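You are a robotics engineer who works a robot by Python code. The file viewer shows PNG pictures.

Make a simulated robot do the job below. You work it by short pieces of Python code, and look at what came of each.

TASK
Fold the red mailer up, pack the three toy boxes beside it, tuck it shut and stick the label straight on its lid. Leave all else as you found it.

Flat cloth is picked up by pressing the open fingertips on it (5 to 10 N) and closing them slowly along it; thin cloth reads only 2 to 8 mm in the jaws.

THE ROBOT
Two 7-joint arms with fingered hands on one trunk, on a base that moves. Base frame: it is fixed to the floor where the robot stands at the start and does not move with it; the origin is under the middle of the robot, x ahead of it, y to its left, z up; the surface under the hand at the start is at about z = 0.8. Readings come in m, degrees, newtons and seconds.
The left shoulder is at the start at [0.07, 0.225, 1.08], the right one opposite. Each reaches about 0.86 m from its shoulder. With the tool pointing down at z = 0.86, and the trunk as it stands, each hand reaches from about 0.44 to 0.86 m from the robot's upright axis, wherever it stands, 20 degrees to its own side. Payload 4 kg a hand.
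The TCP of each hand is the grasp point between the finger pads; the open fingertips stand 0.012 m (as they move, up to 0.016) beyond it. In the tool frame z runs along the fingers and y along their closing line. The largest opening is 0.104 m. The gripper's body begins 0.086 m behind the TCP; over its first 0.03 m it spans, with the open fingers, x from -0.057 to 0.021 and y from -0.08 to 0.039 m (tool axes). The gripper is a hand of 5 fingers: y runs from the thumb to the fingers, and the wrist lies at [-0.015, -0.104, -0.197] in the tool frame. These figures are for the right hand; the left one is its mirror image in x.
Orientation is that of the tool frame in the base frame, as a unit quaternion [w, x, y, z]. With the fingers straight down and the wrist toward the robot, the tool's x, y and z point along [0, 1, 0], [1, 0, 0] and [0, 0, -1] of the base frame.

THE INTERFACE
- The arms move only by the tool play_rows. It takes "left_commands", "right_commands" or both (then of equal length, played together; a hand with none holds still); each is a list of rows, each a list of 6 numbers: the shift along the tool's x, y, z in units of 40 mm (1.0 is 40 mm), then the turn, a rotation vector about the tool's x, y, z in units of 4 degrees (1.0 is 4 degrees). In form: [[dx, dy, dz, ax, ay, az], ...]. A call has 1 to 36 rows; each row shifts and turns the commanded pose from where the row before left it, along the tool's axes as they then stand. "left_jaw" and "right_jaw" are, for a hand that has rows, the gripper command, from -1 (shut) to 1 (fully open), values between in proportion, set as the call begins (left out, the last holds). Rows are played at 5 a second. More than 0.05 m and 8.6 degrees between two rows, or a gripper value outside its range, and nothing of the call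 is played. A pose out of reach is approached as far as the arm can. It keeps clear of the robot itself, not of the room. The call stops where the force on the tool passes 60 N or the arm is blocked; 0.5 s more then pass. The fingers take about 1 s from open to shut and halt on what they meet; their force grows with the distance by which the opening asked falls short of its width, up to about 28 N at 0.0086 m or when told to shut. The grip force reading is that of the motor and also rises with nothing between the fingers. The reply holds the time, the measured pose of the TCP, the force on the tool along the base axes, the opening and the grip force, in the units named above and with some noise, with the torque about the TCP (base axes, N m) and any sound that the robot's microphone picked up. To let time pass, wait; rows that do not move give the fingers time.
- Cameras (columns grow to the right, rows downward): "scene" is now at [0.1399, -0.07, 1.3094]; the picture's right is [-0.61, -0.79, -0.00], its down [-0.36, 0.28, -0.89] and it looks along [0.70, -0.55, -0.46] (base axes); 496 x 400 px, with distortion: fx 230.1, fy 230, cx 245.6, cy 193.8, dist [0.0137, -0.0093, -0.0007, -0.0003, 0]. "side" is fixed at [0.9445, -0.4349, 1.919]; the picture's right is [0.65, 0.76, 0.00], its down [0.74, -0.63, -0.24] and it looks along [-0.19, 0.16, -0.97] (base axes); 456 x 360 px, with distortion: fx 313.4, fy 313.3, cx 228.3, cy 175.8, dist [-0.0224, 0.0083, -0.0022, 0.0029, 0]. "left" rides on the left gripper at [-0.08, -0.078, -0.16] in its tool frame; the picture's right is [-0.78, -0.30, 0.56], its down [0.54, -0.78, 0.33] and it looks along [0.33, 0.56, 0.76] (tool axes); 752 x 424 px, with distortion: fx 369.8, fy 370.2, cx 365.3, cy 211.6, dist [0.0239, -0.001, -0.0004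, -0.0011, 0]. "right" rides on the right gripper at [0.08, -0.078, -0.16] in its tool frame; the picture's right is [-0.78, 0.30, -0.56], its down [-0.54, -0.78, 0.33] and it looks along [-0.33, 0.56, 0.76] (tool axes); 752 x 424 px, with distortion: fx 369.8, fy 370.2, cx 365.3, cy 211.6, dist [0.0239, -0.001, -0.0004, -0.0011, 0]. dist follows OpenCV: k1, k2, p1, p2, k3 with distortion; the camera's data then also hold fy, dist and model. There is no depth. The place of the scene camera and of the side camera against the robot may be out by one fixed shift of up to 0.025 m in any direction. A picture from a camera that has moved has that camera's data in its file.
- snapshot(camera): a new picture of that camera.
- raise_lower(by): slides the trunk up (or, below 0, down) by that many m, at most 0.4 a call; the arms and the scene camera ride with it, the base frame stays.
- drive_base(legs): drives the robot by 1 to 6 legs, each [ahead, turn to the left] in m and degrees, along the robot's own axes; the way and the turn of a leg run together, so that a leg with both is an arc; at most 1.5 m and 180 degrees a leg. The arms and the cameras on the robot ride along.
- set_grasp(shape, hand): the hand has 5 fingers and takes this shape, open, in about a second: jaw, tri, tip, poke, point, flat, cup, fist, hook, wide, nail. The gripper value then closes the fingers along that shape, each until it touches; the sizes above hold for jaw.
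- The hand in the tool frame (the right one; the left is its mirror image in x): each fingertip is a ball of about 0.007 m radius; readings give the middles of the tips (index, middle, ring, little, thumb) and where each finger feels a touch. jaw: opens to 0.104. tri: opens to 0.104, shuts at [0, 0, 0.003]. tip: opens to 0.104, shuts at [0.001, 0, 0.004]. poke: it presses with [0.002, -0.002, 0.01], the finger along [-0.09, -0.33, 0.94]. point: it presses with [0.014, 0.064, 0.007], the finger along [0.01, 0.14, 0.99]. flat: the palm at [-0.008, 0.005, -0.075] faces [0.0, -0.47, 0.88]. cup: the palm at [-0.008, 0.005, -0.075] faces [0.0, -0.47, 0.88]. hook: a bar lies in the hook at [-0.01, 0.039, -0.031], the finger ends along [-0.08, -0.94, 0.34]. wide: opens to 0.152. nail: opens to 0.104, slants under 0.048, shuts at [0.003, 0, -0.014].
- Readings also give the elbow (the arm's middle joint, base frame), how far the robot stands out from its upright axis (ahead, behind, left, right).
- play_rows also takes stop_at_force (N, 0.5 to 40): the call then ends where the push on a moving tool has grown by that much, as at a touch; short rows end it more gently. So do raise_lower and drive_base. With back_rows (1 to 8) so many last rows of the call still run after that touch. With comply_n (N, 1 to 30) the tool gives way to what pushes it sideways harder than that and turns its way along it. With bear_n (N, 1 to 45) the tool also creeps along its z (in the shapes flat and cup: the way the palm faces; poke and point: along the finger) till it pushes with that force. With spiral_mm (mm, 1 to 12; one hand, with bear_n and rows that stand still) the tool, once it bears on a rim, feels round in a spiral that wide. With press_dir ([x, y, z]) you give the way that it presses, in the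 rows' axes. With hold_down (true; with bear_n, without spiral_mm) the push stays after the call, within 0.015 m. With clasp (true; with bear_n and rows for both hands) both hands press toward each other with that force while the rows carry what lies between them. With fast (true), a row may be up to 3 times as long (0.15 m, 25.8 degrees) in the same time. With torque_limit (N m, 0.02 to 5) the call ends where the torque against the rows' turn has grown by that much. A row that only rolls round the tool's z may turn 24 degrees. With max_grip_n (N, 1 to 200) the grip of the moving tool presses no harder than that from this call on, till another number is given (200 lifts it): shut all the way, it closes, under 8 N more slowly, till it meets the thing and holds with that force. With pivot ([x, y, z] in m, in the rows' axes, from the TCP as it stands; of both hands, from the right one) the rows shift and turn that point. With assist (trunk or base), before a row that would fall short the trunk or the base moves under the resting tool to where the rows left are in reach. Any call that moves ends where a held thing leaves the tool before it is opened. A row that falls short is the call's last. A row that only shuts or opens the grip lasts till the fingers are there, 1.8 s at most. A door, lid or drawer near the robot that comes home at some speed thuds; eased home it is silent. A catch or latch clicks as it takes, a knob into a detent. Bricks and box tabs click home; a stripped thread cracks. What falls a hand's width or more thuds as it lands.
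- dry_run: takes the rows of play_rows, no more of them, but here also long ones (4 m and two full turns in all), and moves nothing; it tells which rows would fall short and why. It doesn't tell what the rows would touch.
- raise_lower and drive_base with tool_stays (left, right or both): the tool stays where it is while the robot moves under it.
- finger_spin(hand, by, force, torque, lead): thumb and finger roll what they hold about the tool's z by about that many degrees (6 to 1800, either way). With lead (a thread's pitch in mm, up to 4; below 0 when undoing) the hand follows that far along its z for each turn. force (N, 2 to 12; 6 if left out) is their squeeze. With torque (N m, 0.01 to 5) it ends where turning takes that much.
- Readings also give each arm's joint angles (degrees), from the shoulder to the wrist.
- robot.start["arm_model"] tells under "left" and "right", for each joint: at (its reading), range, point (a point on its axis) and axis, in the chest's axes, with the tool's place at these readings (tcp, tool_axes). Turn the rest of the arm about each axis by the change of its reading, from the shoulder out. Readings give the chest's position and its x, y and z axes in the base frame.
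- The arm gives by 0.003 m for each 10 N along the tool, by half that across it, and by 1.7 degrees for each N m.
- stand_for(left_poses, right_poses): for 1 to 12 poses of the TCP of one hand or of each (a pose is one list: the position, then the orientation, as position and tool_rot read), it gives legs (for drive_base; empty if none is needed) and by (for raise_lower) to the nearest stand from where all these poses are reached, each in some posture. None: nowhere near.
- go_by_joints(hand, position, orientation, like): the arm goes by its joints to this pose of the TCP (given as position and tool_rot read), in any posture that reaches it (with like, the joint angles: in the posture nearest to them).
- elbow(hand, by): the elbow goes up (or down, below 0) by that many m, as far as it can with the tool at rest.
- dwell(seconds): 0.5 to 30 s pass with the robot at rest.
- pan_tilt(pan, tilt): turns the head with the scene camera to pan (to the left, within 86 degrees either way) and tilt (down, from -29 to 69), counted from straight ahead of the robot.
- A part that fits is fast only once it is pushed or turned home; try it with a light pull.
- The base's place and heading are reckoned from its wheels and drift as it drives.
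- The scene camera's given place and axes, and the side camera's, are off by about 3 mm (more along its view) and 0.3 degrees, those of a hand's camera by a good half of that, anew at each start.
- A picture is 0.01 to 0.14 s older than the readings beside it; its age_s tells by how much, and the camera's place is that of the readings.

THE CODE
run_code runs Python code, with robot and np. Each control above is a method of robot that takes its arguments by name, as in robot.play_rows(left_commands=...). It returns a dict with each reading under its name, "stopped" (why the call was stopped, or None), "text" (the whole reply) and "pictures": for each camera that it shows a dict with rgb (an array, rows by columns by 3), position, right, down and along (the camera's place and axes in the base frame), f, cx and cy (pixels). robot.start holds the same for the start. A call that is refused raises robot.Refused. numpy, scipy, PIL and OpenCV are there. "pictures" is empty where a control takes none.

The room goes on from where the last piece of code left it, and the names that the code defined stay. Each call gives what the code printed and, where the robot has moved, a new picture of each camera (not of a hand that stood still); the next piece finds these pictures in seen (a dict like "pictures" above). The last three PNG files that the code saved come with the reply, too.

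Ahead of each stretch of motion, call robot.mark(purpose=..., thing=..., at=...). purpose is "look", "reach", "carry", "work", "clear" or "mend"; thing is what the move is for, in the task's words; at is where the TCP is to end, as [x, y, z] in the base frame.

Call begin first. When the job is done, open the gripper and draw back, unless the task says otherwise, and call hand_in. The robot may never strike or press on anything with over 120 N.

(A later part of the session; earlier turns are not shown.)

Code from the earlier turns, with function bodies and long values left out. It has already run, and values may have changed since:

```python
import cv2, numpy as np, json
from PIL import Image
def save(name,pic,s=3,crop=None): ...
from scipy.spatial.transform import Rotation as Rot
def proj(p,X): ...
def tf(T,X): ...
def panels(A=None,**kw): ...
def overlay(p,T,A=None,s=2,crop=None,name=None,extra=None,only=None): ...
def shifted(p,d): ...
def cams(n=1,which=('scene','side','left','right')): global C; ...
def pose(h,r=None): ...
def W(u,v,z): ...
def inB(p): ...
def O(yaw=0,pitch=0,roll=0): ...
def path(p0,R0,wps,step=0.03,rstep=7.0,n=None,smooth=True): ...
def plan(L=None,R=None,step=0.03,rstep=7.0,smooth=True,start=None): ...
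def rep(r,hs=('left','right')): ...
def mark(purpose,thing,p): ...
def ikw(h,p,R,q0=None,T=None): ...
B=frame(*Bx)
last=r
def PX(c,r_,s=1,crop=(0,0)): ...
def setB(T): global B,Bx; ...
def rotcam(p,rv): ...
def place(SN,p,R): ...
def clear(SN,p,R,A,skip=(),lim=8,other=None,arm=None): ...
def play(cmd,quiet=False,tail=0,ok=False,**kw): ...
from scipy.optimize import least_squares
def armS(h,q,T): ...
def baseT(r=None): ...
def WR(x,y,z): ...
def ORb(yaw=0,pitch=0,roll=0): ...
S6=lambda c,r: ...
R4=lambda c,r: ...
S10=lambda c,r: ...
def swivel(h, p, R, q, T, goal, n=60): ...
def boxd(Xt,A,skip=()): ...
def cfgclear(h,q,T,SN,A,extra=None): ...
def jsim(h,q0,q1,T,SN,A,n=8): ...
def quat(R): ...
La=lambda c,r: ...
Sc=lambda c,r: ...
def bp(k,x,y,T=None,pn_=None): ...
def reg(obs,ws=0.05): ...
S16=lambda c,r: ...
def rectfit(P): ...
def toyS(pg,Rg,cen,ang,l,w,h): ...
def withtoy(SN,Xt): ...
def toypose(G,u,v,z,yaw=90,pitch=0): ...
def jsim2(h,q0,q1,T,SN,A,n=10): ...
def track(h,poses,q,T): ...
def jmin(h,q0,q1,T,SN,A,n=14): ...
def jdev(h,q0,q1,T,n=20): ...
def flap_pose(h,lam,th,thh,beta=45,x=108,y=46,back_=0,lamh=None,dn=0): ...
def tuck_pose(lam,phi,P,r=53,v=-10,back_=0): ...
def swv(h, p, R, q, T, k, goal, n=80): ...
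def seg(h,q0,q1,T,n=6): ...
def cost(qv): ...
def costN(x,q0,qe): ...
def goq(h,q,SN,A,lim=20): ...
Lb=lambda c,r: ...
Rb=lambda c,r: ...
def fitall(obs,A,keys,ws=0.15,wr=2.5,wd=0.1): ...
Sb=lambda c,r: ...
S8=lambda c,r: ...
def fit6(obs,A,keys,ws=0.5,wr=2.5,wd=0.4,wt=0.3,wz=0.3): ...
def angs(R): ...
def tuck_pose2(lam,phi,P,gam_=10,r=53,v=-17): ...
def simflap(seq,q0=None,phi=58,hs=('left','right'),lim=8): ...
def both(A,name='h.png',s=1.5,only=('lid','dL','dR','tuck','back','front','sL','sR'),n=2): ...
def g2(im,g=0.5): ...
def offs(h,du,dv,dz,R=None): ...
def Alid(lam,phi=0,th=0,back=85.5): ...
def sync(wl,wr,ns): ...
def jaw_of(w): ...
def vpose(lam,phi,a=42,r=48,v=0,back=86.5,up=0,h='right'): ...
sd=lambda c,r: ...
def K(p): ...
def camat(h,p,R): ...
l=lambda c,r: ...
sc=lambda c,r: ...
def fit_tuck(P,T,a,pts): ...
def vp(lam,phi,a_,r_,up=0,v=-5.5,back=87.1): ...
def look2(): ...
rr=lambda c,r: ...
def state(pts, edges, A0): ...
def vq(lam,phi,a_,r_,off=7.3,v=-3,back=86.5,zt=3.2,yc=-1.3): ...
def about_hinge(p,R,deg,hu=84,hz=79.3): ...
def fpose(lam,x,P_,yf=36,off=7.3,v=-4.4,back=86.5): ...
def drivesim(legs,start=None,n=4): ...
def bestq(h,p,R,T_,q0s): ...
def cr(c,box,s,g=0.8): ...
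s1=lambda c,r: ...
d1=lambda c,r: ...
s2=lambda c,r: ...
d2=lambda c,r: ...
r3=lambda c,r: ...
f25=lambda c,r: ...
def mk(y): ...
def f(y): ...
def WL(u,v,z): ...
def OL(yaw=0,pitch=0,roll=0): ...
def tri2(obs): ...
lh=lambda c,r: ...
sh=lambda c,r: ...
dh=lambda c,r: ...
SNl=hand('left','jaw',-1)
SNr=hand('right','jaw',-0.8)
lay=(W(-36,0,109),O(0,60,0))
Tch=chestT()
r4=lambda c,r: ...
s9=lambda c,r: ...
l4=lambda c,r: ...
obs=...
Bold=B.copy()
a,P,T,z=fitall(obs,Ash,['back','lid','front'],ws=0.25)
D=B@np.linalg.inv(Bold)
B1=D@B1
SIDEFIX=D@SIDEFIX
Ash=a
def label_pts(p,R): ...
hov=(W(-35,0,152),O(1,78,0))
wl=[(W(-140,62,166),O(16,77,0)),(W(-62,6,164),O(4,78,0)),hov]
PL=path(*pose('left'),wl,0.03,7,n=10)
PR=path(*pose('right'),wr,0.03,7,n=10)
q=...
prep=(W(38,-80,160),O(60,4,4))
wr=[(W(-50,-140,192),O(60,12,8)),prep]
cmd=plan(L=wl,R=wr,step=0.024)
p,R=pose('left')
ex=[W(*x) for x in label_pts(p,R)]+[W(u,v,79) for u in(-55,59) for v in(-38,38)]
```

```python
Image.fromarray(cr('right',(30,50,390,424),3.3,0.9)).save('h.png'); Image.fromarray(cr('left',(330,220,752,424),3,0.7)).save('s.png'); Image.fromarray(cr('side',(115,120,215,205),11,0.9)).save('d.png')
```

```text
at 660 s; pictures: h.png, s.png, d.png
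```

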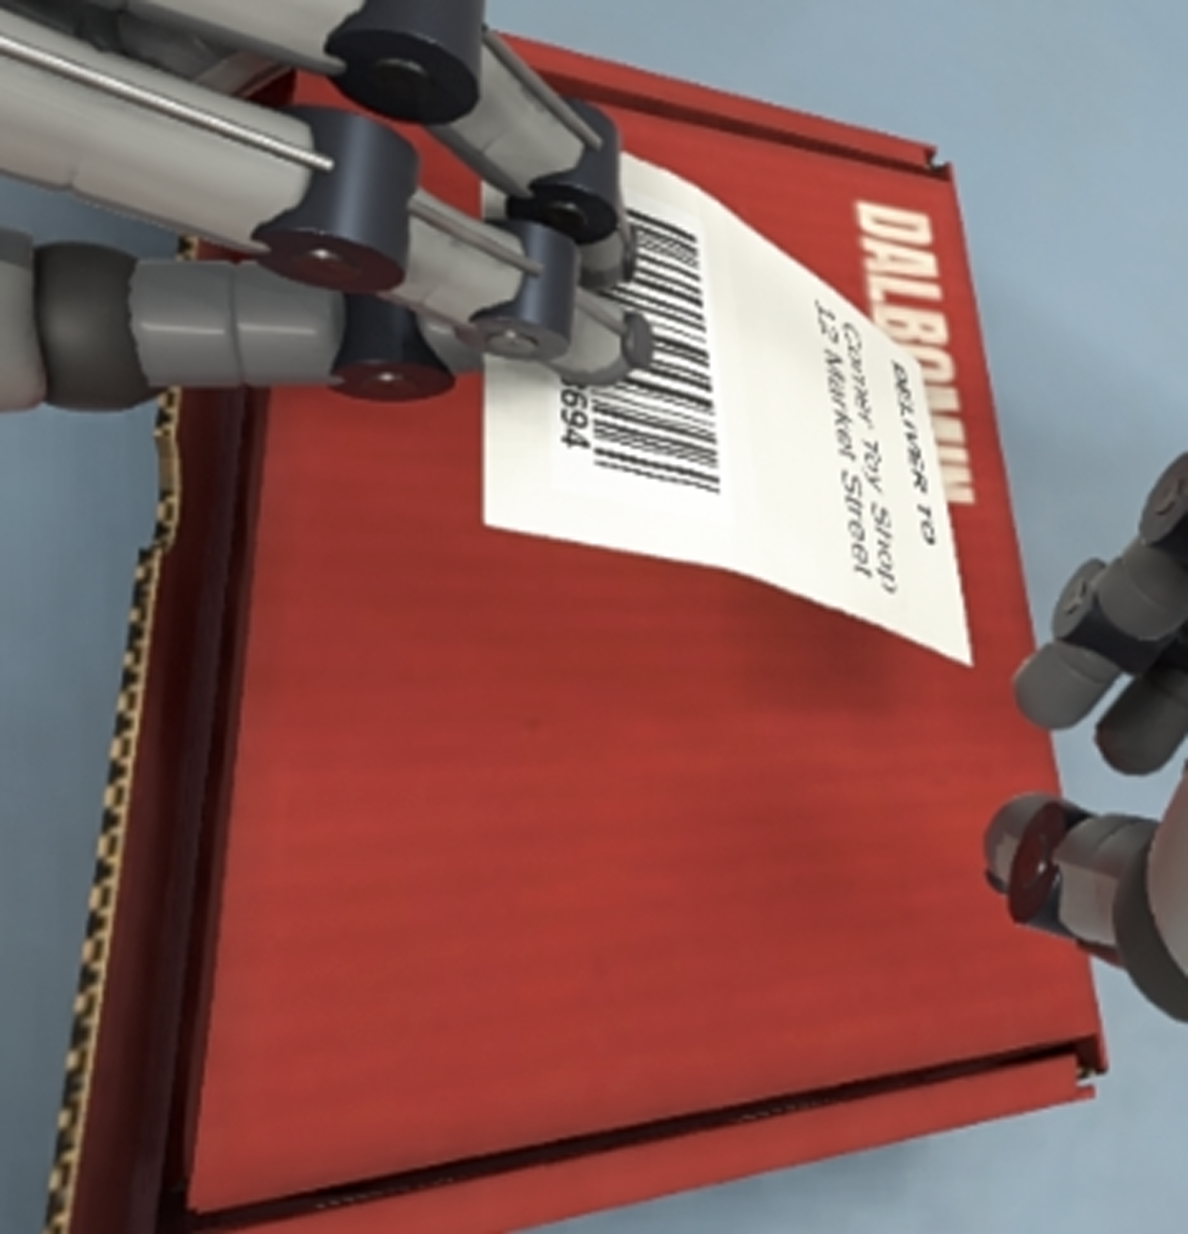

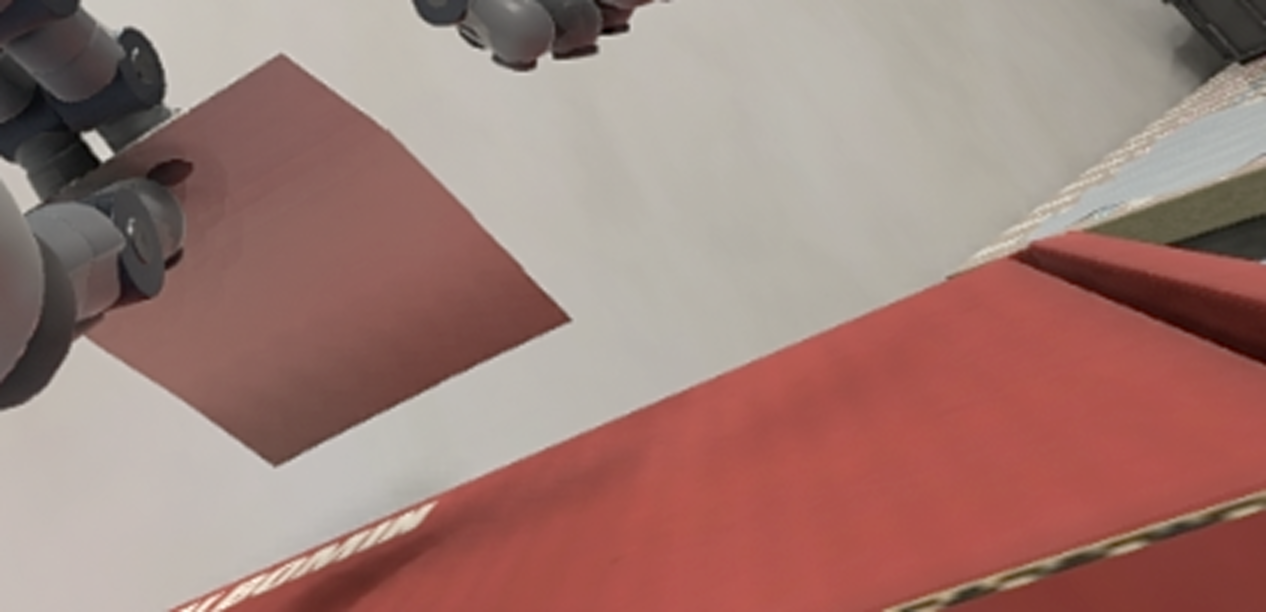

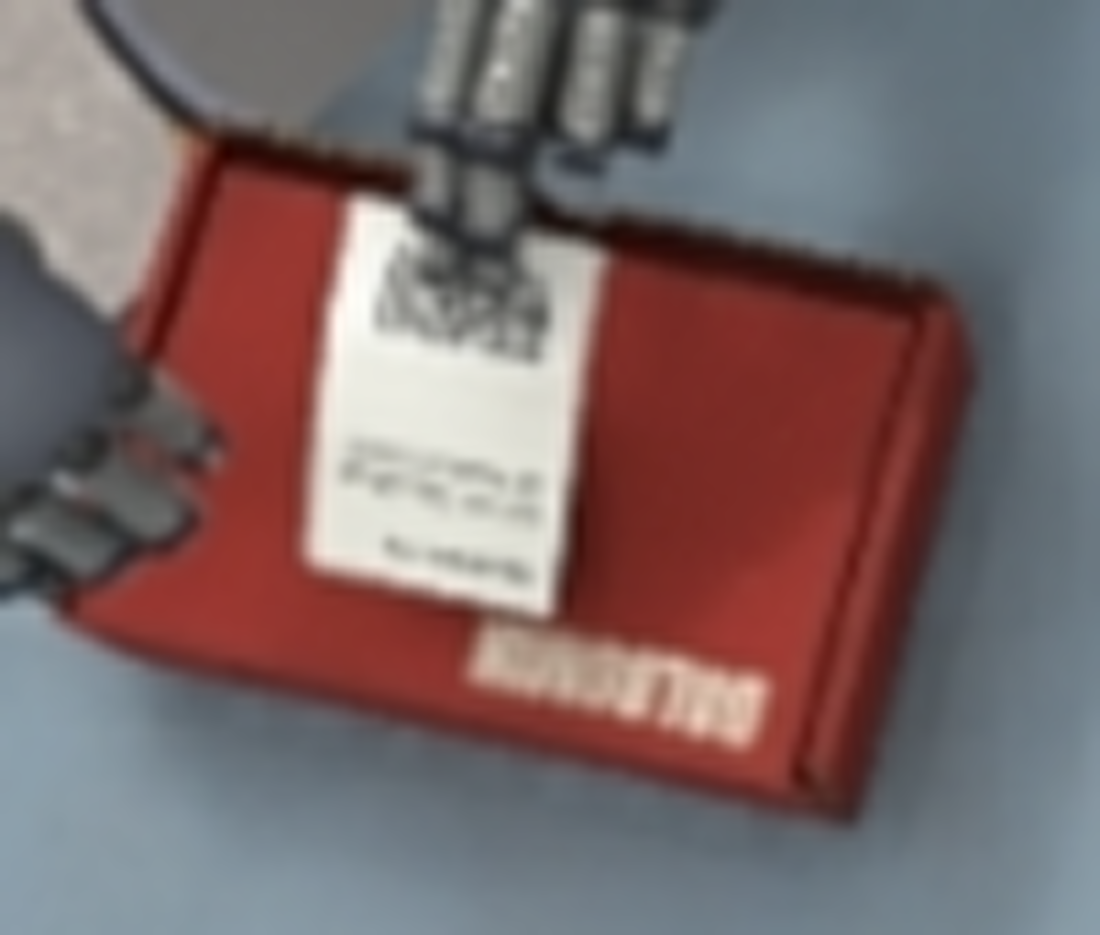

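```python
R33=lambda c,r:PX(c,r,3.3,(30,50)); L3=lambda c,r:PX(c,r,3,(330,220)); D11=lambda c,r:PX(c,r,11,(115,120)); S8=lambda c,r:PX(c,r,8,(190,150))
bo=[('right','lid',155.5,-114.5,R33(190,1212)),('right','back',78.5,-123,R33(1105,1068)),('right','back',78.5,123,R33(948,165)),('right','lid',0,-114.5,R33(1097,1036)),('right','front',-77.5,-11,R33(150,552)),
('side','lid',155.5,-114.5,D11(222,166)),('side','lid',155.5,114.5,D11(918,317)),('side','back',0,123,D11(855,822)),('side','lid',0,114.5,D11(790,785)),('side','back',78.5,-123,D11(50,610)),
('left','back',78.5,-123,L3(1030,252)),('scene','front',0,-123,S8(676,725)),('scene','back',78.5,123,S8(353,126)),('scene','front',-77.5,123,S8(135,386)),('scene','lid',155.5,-114.5,S8(676,616))]
lo=[('right',0,-1,R33(485,524)),('right',3,-1,R33(972,665)),('right',3,1,R33(913,355)),('left',0,-1,L3(281,54)),('left',3,-1,L3(571,319)),('left',3,1,L3(275,465)),('side',0,-1,D11(349,196)),('side',0,1,D11(607,247)),('side',3,-1,D11(302,565)),('side',3,1,D11(553,618)),('scene',0,-1,S8(549,354)),('scene',3,-1,S8(650,267))]
le=[('right',-1,R33(740,570)),('right',-1,R33(620,546)),('right',-1,R33(860,618)),('right',1,R33(694,187)),('right',1,R33(800,268)),('left',-1,L3(389,130)),('left',-1,L3(472,214)),('left',1,L3(150,378))]
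def chain3(y):
    u,v,z_,yaw,roll,a1,a2,a3,Wd,Ln=y; Rm=Rot.from_euler('z',yaw,degrees=True).as_matrix()@Rot.from_euler('x',roll,degrees=True).as_matrix(); pts=[np.zeros(3)]
    for a_ in(a1,a2,a3): pts.append(pts[-1]+Ln/3*np.array([np.cos(np.radians(a_)),0,-np.sin(np.radians(a_))]))
    return {(i,s):np.array([u,v,z_])+Rm@(pts[i]+[0,s*Wd/2,0]) for i in range(4) for s in(-1,1)}
def fitlabel(bo,lo,le,y0):
    def mk(y):
        d=np.eye(4); d[:3,:3]=Rot.from_euler('z',y[12],degrees=True).as_matrix(); d[:2,3]=y[10:12]/1000; d[2,3]=y[13]/1000
        P={'left':shifted(rotcam(C['left'],y[14:17]),y[26:29]/1000),'right':shifted(rotcam(C['right'],y[17:20]),y[29:32]/1000),'side':shifted(C['side'],y[20:23]/1000),'scene':shifted(C['scene'],y[23:26]/1000)}
        return B@d,P
    def f(y):
        T,P=mk(y); pn=panels(Ash); ch=chain3(y[:10]); out=[]
        for c,k,x,yy,uv in bo: out+=list(proj(P[c],tf(T@pn[k][0],np.array([x,yy,-0.8])/1000))[0]-uv)
        for c,i,s,uv in lo: out+=list(proj(P[c],tf(T,ch[i,s]/1000))[0]-uv)
        for c,s,uv in le:
            e=proj(P[c],tf(T,np.vstack([np.linspace(ch[i,s],ch[i+1,s],20,endpoint=False) for i in range(3)]+[ch[3,s]])/1000)); i=min(np.argmin(np.linalg.norm(e-uv,axis=1)),59); t=e[i+1]-e[i]; t/=np.linalg.norm(t); out.append(t[0]*(uv-e[i])[1]-t[1]*(uv-e[i])[0])
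        return np.r_[out,y[13]*0.5,y[14:20]*2.5,y[20:26]*0.15,y[26:32]*0.5,(y[5:8]-y0[5:8])*0.01,(y[8:10]-y0[8:10])*0.2]
    s=least_squares(f,np.r_[y0,np.full(22,1e-3)],loss='soft_l1'); y=s.x; print('near edge u,v,z, yaw, roll, slopes, W, L',y[:10].round(1),'box',y[10:14].round(1)); print('cams',y[14:].round(1)); print(s.fun[:-20].round(1))
    ch=chain3(y[:10]); print({k:v.round(1).tolist() for k,v in ch.items() if k[0] in(0,3)}); return y,mk(y)[0]
y,T=fitlabel(bo,lo,le,np.array([-43,-3,155,0,0,16,33,36,76,114.]))
```

```text
near edge u,v,z, yaw, roll, slopes, W, L [-47.   -3.1 158.3   1.1  -1.7  17.4  33.7  35.7  77.2 114.4] box [ 4.1  0.7  0.2 -1.9]
cams [-0.2  0.  -0.  -0.1 -0.2 -0.   2.3 -1.7 -4.1  1.4 -2.5 -0.2 -2.4  0.7
  1.1  1.5 -0.3  0.8]
[ 0.1 -0.8  0.4  0.5 -0.3  0.2  0.3 -2.6 -1.   0.   0.3  0.3 -0.5  0.1
 -0.8  0.4 -0.2 -0.1  0.   0.8  0.9 -0.6 -0.5  0.2 -0.2  0.1  0.3  0.3
  0.4 -0.8 -0.1 -0.2  0.   0.5  0.3  1.9  1.  -0.5 -1.1 -0.5 -0.1  0.5
  0.4 -0.1 -0.   0.   0.5 -0.5  0.1 -0.6 -0.1 -0.2  0.2  0.2 -0.1 -0.5
  0.   0.5  0.3 -0.6 -0.8  0.  -0.9 -0.6  0.  -0.1]
{(0, -1): [-46.2, -41.7, 159.4], (0, 1): [-47.7, 35.4, 157.2], (3, -1): [52.9, -41.3, 104.6], (3, 1): [51.4, 35.8, 102.4]}
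at 660 s; pictures: none, as the robot has not moved
```

```python
Bfit=T.copy(); ch=chain3(y[:10]); far=tf(Bfit,(ch[3,1]+ch[3,-1])/2000)
p0,R0=pose('left'); setB(Bfit); dzb=Bfit[2,3]-B[2,3]
M=B[:3,:3]@Rot.from_euler('x',1.7,degrees=True).as_matrix()@Rot.from_euler('z',-1.1,degrees=True).as_matrix()@B[:3,:3].T
tgt=W(60,0,79.8)+[0,0,dzb]
p1=tgt+M@(p0-far); R1=M@R0
def pitchdn(R,deg): return Rot.from_rotvec(np.radians(deg)*B[:3,1]).as_matrix()@R
dB=lambda *x:B[:3,:3]@np.array(x,float)/1000
wl=[(p1+dB(0,0,9),R1),(p1,R1),(p1+dB(-6.5,0,-12),pitchdn(R1,8)),(p1+dB(-8.5,0,-23),pitchdn(R1,16))]
wr=[(W(40,-62,155),O(60,3,3)),(W(42,-42,146),O(60,3,2)),(W(43,-20,132),O(60,2,0)),(W(43,-2,112),O(60,2,0))]
for (p,R),(p2,R2) in zip(wl,wr):
    Xo,ro,_=place(SNr,p2,R2); print(inB(p),clear(SNl,p,R,Ash,lim=45,other=(Xo,ro)))
cmd=sync(wl,wr,[3,3,3,3]); d_=robot.dry_run(**cmd); print(d_['text'][:100]); assert 'every row' in d_['text']
mark('carry','label',wl[-1][0])
r=play(cmd,tail=2,ok=True)
cams(5); ex=[W(u,v,78) for u in(-54,60) for v in(-38,38)]
overlay(C['right'],B,Ash,1.6,name='h.png',only=('lid',),extra=ex); save('s.png',g2(C['left']['rgb'],0.7),2.5,(280,180,752,424)); overlay(C['side'],B,Ash,9,(110,105,220,205),'d.png',only=('lid',),extra=ex)
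```

```text
[-30.4  -1.3 137. ] front/thumb:21 lid/thumb:27 tuck/thumb:27 table/wrist:35
[-30.4  -1.3 128. ] front/thumb:13 lid/thumb:19 tuck/thumb:19 table/wrist:26
[-36.9  -1.3 116. ] front/thumb:12 lid/thumb:17 tuck/thumb:17 table/wrist:45
[-38.9  -1.3 105. ] front/thumb:10 lid/thumb:12 tuck/thumb:12
every row is in reach
left fingertips at the last pose, as now bent (base frame): [[0.527, -0.356, 0
t 663.0 stopped: None base [0.0085, -0.1323, -23.2] chest z 1.3038
  > left_mean force: [-0.2, -0.01, -0.01]
  > left_touch: [[-0.0088, 0.0016, 0.003], [0.0089, -0.0003, 0.0015], -, -, [-0.0002, 0.0002, 0.0023]]
  > right_mean force: [-0.41, 0.16, -0.02]
  > left joints allow a turn about the tool's z of: [140.0, -60.0]
  > right joints allow a turn about the tool's z of: [110.0, -70.0]
  > stops so far: 1, the hardest at 64 N
  left tcp [-39.9  -0.1 106.7] F [-0.1 -0.3 -0.6] w 0.0008 g 12.4 idx [-34.1  -8.3 109.4] thumb [-40.4   0.1 100.9] q [  16   22  -53   82 -122  -28  147] elb [-547.   87.  204.]
  right tcp [ 44.4  -1.6 112.5] F [-0.7 -0.7 -0.1] w 0.0078 g 0.0 idx [ 45.6  11.6 108.4] thumb [ 38.5 -13.  108.6] q [ 59  22 -77  75  45 -48  28] elb [ -71. -404.  346.]
at 663 s; pictures: scene, right, left, side, h.png, s.png, d.png
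```

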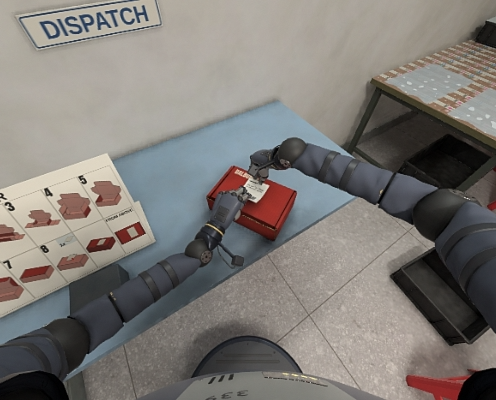

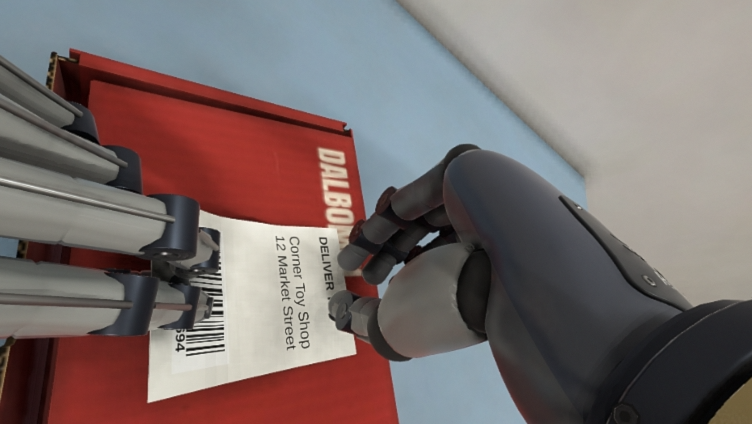

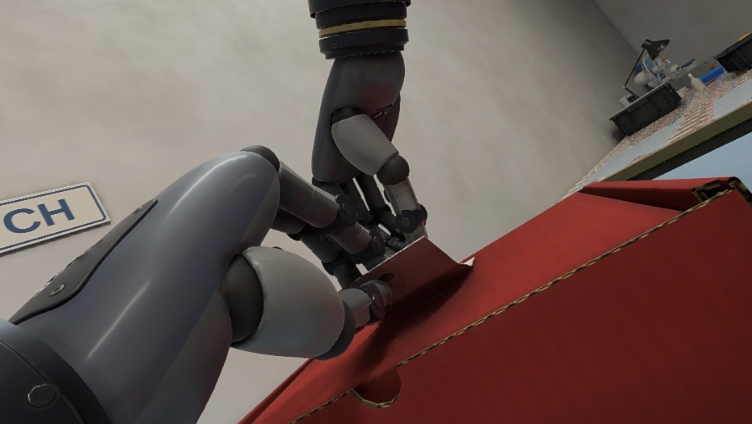

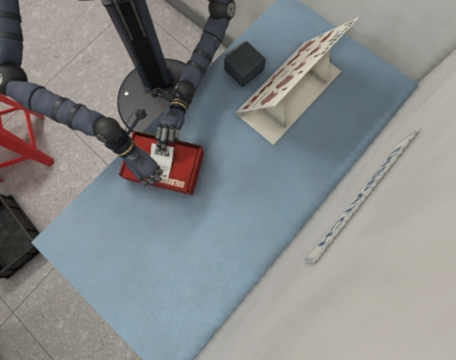

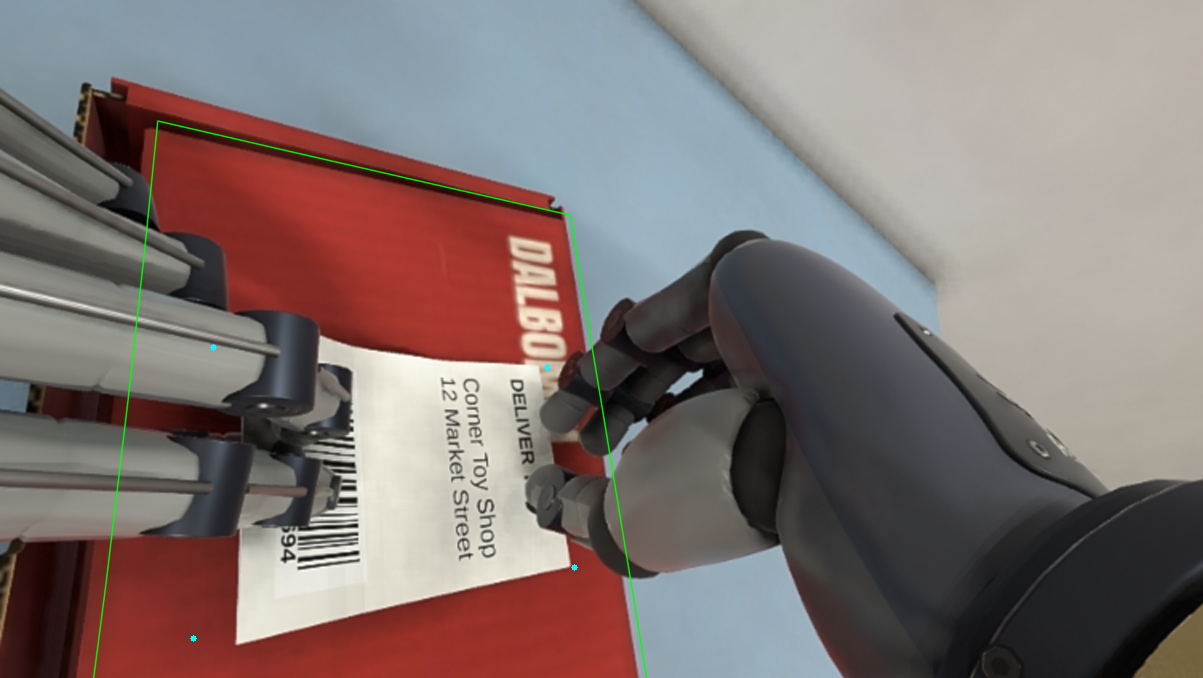

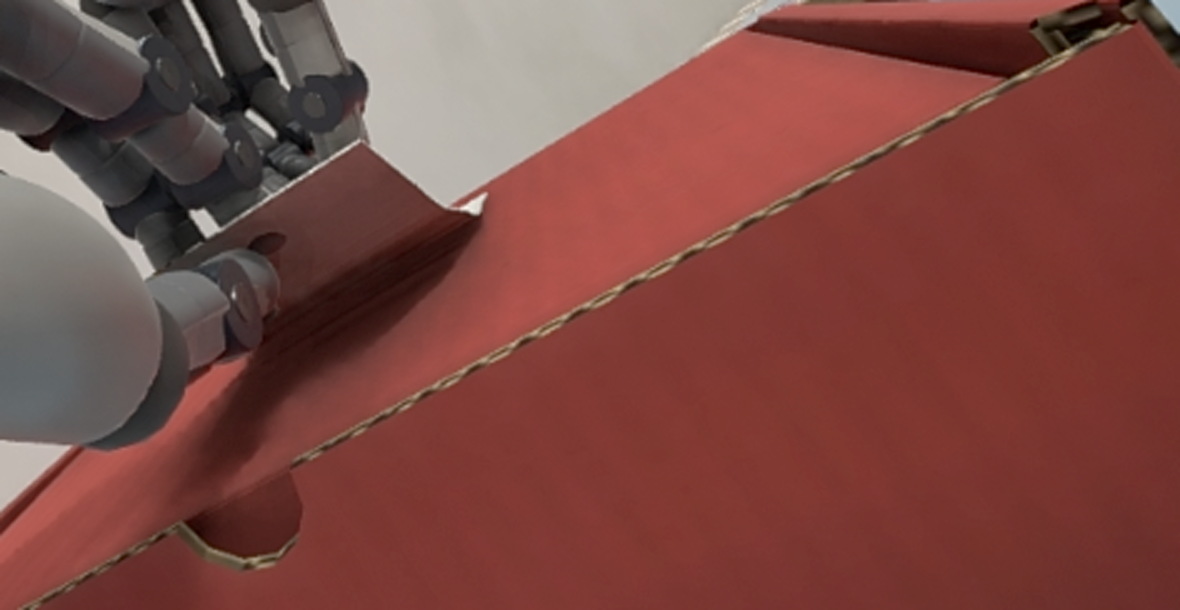

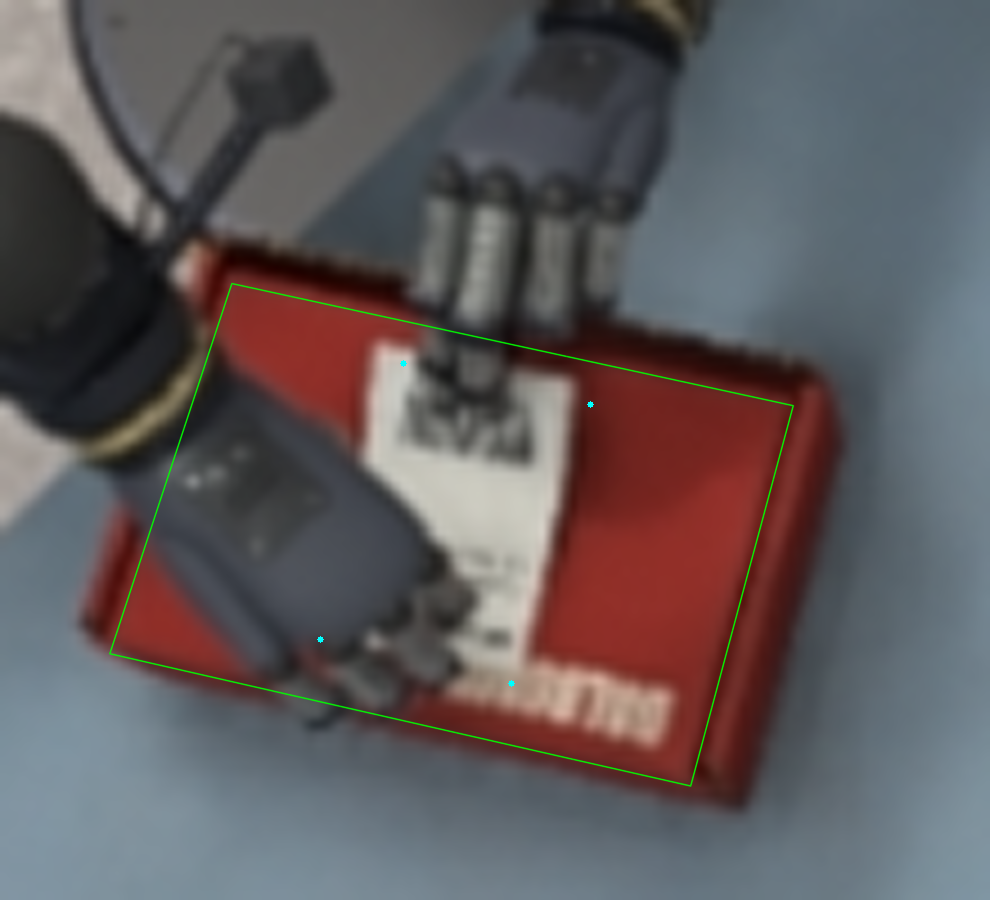

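```python
tg=(W(38,0,84),O(60,1,0)); mark('work','label',tg[0])
r=play(sync(None,[(W(39,0,100),O(60,1,0)),tg],[2,4]),stop_at_force=7,ok=True)
r=play(dict(right_commands=[[0]*6]*3),bear_n=10,hold_down=True,ok=True); rep(r,('left',))
cams(4)
overlay(C['right'],B,Ash,1.6,name='h.png',only=('lid',),extra=ex); save('s.png',g2(C['left']['rgb'],0.7),2.5,(280,180,752,424))
```

```text
t 664.9 stopped: stopped in row 6 (right hand): the force on the tool changed by as much as was asked; the commanded pose now lies on the row's line, as far along as the tool got base [0.0085, -0.1323, -23.2] chest z 1.3037
  > left_touch: [[-0.0091, 0.0008, 0.0032], [0.0091, -0.0006, 0.0028], -, -, [0.0003, 0.0006, 0.0013]]
  > right joints allow a turn about the tool's z of: [100.0, -70.0]
  > stops so far: 1, the hardest at 64 N
  > stopped in row 6 (right hand): the force on the tool changed by as much as was asked; the commanded pose now lies on the row's line, as far along as the tool got
  right tcp [38.1 -0.3 91.7] F [-0.1 -0.4  0.3] w 0.0108 g 0.1 idx [39.3 12.9 87.4] thumb [ 31.3 -11.4  87.9] q [ 59  20 -78  72  45 -46  28] elb [ -74. -400.  342.]
t 666.0 stopped: None base [0.0085, -0.1323, -23.2] chest z 1.304
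  > left_mean force: [1.18, -0.91, -0.29]
  > left_touch: [[-0.0094, 0.0018, 0.0033], [0.0098, 0.0003, 0.003], -, -, [0.0004, 0.0, 0.0021]]
  > right_mean force: [-0.96, 0.03, 7.95]
  > right_still pressing with: 10
  > right_touch: [-, -, -, -, [0.0025, -0.0162, 0.0125]]
  > right joints allow a turn about the tool's z of: [100.0, -60.0]
  > stops so far: 1, the hardest at 64 N
  right tcp [37.9 -0.5 91.2] F [-0.6 -1.7 12.9] w 0.008 g 0.1 idx [39.  12.6 87. ] thumb [ 31.1 -11.7  87.4] q [ 58  20 -78  72  45 -46  28] elb [ -73. -403.  338.]
t 666.0 stopped: None base [0.0085, -0.1323, -23.2] chest z 1.304
  > left_mean force: [1.18, -0.91, -0.29]
  > left_touch: [[-0.0094, 0.0018, 0.0033], [0.0098, 0.0003, 0.003], -, -, [0.0004, 0.0, 0.0021]]
  > right_mean force: [-0.96, 0.03, 7.95]
  > right_still pressing with: 10
  > right_touch: [-, -, -, -, [0.0025, -0.0162, 0.0125]]
  > right joints allow a turn about the tool's z of: [100.0, -60.0]
  > stops so far: 1, the hardest at 64 N
  left tcp [-39.7  -0.4 106.9] F [ 1.5  1.6 -0.5] w 0.0003 g 12.8 idx [-34.1  -8.9 109.2] thumb [-40.2  -0.2 101.1] q [  16   22  -54   81 -122  -28  148] elb [-548.   90.  206.]
at 666 s; pictures: scene, right, side, h.png, s.png
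```

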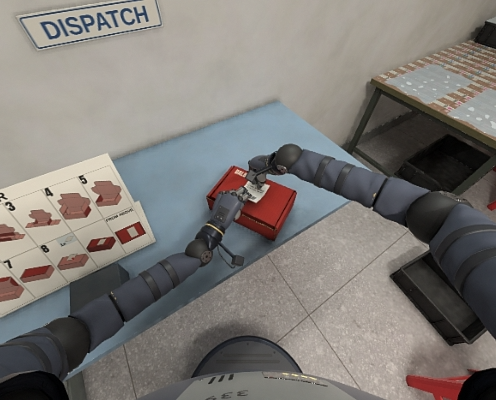

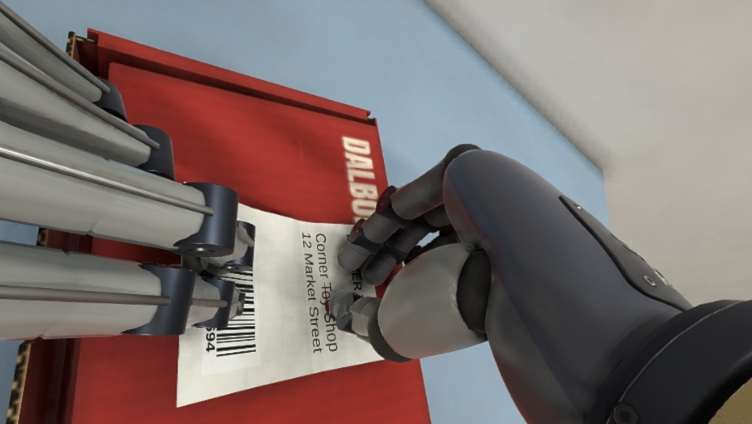

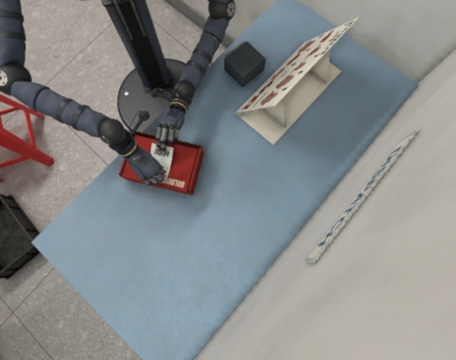

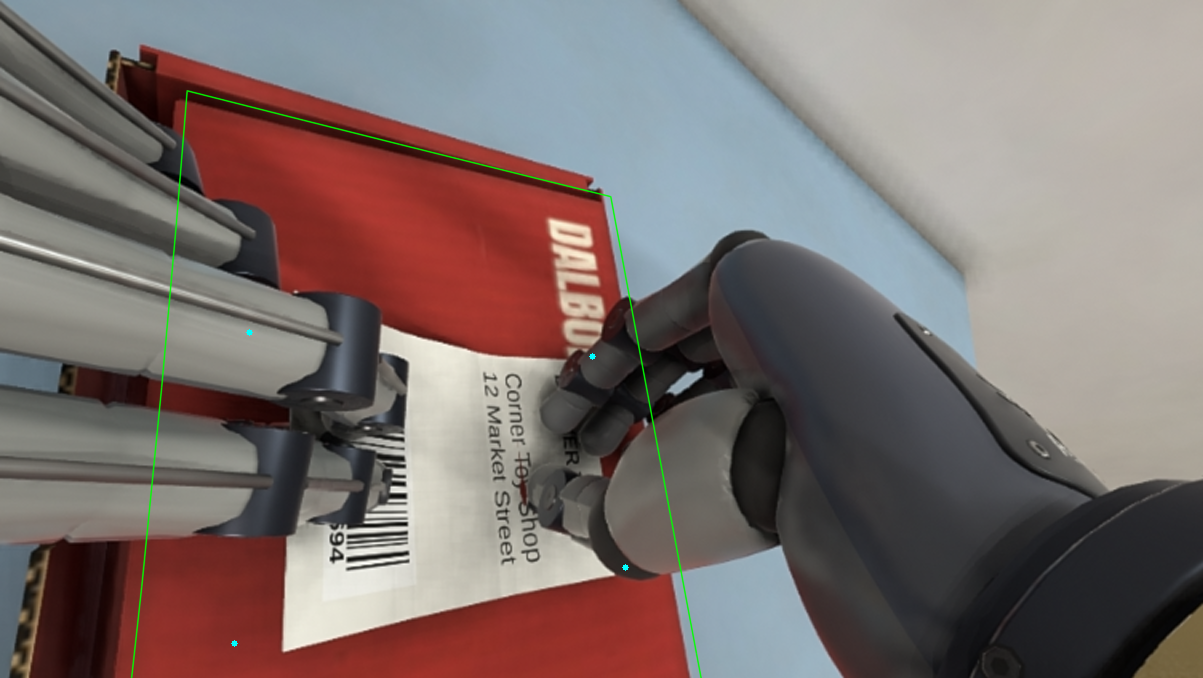

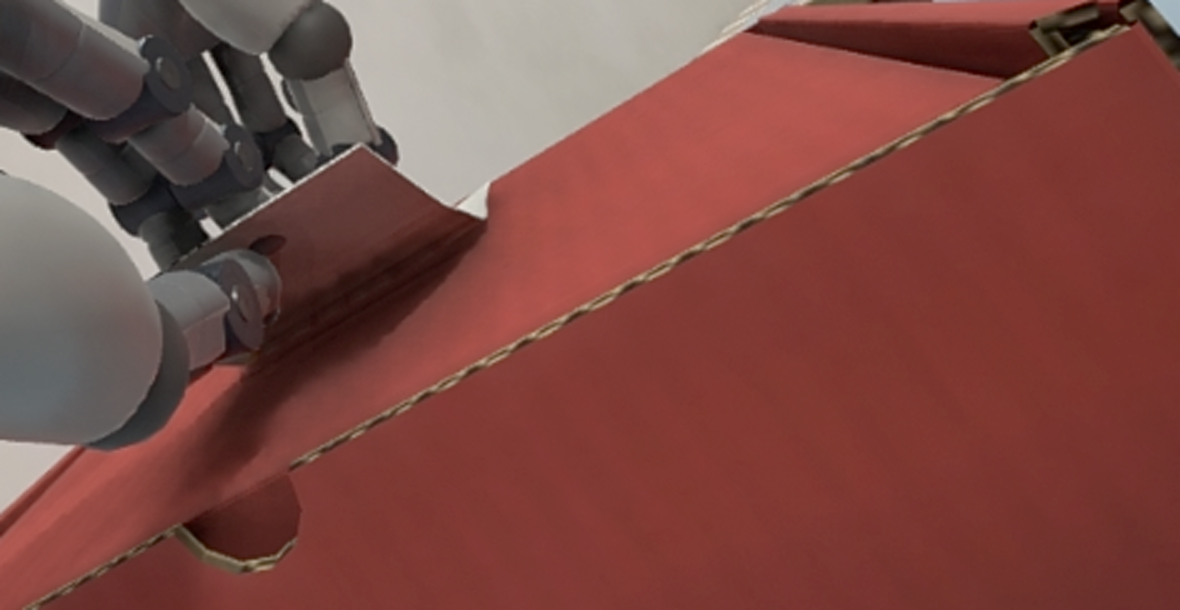

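```python
wl=[offs('left',-14,0,4),offs('left',-36,3,8),offs('left',-90,25,14)]
mark('clear','label',wl[-1][0])
cmd=sync(wl,None,[2,2,3]); cmd['left_commands']=[[0]*6]+cmd['left_commands']
r=play(cmd,left_jaw=jaw_of(12),tail=1,ok=True); rep(r,('right',))
cams(4)
overlay(C['right'],B,Ash,1.6,name='h.png',only=('lid',),extra=ex); save('s.png',g2(C['left']['rgb'],0.7),2.5,(280,180,752,424))
```

```text
t 669.9 stopped: None base [0.0085, -0.1323, -23.2] chest z 1.3024
  > left_touch: [-, -, -, -, [0.0008, -0.0035, 0.0017]]
  > right_still pressing with: 10
  > right_touch: [-, [-0.0078, 0.0095, 0.0121], -, -, [0.0026, -0.0164, 0.012]]
  > left joints allow a turn about the tool's z of: [260.0, -100.0]
  > stops so far: 1, the hardest at 64 N
  left tcp [-130.    24.4  120.4] F [-0.2  0.3 -0.1] w 0.0098 g 0.1 idx [-121.9   16.7  128.6] thumb [-132.8   24.1  108.1] q [   6   36  -52   97 -119  -31  146] elb [-631.  125.  229.]
t 669.9 stopped: None base [0.0085, -0.1323, -23.2] chest z 1.3024
  > left_touch: [-, -, -, -, [0.0008, -0.0035, 0.0017]]
  > right_still pressing with: 10
  > right_touch: [-, [-0.0078, 0.0095, 0.0121], -, -, [0.0026, -0.0164, 0.012]]
  > left joints allow a turn about the tool's z of: [260.0, -100.0]
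  > stops so far: 1, the hardest at 64 N
  right tcp [37.   2.9 91.5] F [-1.7  1.3 10.1] w 0.0105 g 0.1 idx [38.2 16.1 87.3] thumb [30.7 -8.7 88. ] q [ 58  20 -78  72  45 -46  28] elb [ -73. -400.  340.]
at 670 s; pictures: scene, left, side, h.png, s.png
```

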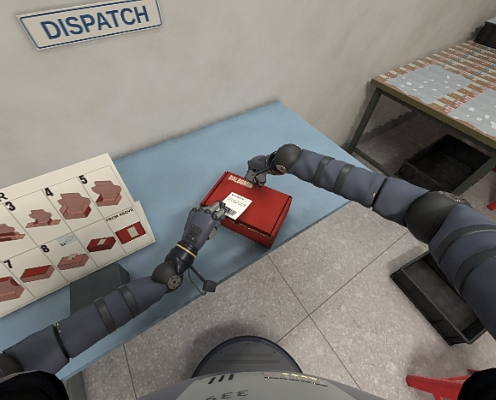

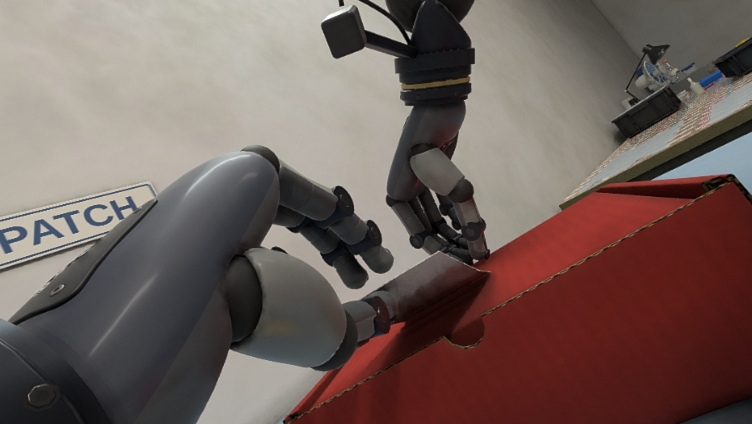

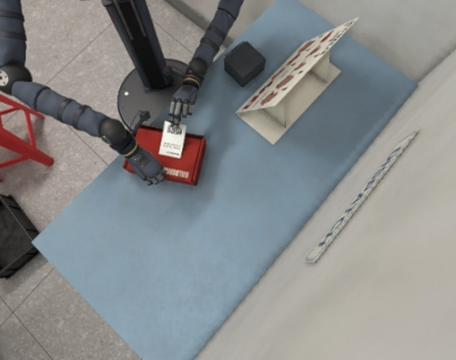

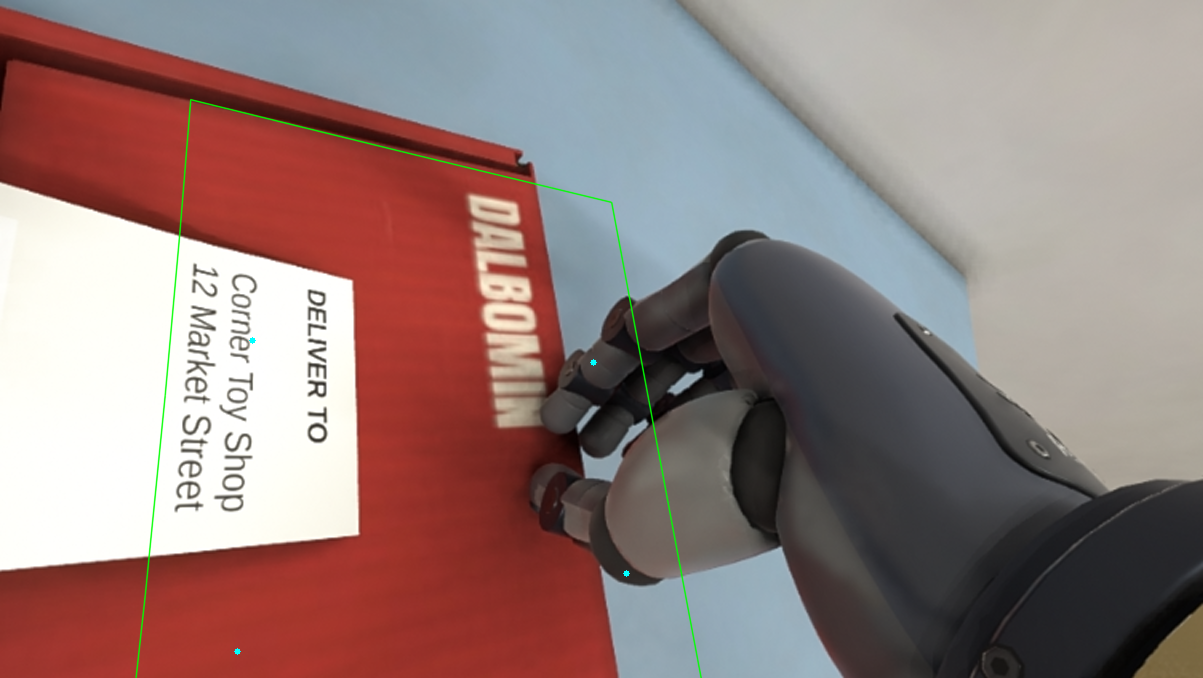

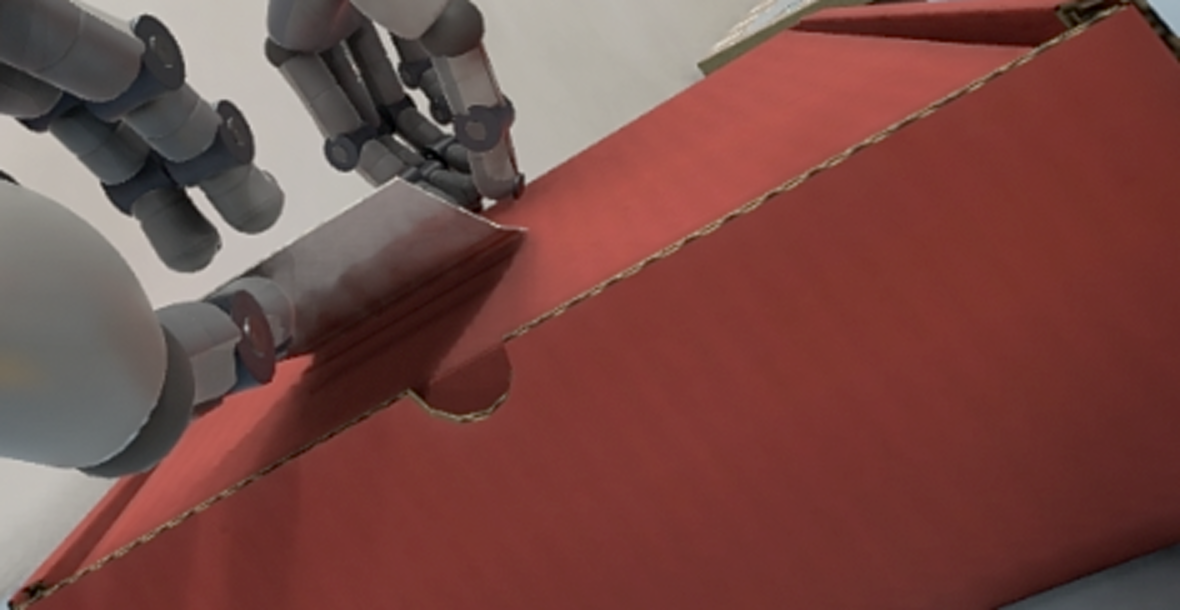

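```python
print(r['text']); print(last['left_fingertips'])
cams(6)
Image.fromarray(cr('left',(320,220,520,350),6,0.6)).save('s.png'); Image.fromarray(cr('right',(0,0,420,424),2.6,0.9)).save('h.png')
Image.fromarray(np.hstack([cr('side',(118,105,218,200),7,0.9),cr('scene',(190,160,300,255),7,0.9)])).save('d.png')
```

```text
clock: 669.9
left_position: [0.4936, -0.2596, 0.9214]
left_tool_rot: [0.485, 0.815, 0.264, 0.174]
left_wrist_force: [0.1, 0.3, -0.1]
left_wrist_torque: [-0.01, -0.02, -0.01]
left_gripper_width: 0.0098
left_grip_force: 0.1
left_shape: tri
left_fingertips: [[-0.0073, 0.0113, 0.0033], [0.0083, 0.0113, 0.0027], [0.025, -0.0038, -0.0647], [0.0365, -0.0061, -0.0716], [-0.0007, -0.0122, 0.0033]]
left_touch: [-, -, -, -, [0.0008, -0.0035, 0.0017]]
left_joint angles: [5.6, 36.0, -51.5, 96.9, -118.9, -31.1, 146.0]
left_elbow: [0.2665, 0.1979, 1.0303]
right_position: [0.5789, -0.4048, 0.8925]
right_tool_rot: [0.005, 0.658, 0.753, 0.011]
right_wrist_force: [0.0, 2.1, 10.1]
right_still pressing with: 10
right_wrist_torque: [0.03, 0.11, -0.03]
right_gripper_width: 0.0105
right_grip_force: 0.1
right_shape: jaw
right_fingertips: [[0.0056, 0.0119, 0.0045], [-0.0118, 0.0119, 0.0043], [-0.0264, 0.014, -0.0007], [-0.0421, 0.0159, -0.0121], [-0.0004, -0.0133, 0.0032]]
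right_touch: [-, [-0.0078, 0.0095, 0.0121], -, -, [0.0026, -0.0164, 0.012]]
right_joint angles: [58.5, 20.1, -77.8, 71.9, 45.1, -45.9, 27.9]
right_elbow: [0.1928, -0.5645, 1.1413]
left joints allow a turn about the tool's z of: [260.0, -100.0]
trunk travel left (down, up): [-0.799, 0.141]
robot x, y, heading: [0.0085, -0.1323, -23.2]
stands out: [0.693, 0.27, 0.487, 0.395]
chest position: [0.0031, -0.1313, 1.3024]
chest axes: [[0.9197, -0.3926, 0.0012], [0.3926, 0.9197, -0.0006], [-0.0009, 0.001, 1.0]]
head pan, tilt: [0.0, 52.1]
stops so far: 1, the hardest at 64 N
[[-0.0073, 0.0113, 0.0033], [0.0083, 0.0113, 0.0027], [0.025, -0.0038, -0.0647], [0.0365, -0.0061, -0.0716], [-0.0007, -0.0122, 0.0033]]
at 670 s; pictures: s.png, h.png, d.png
```

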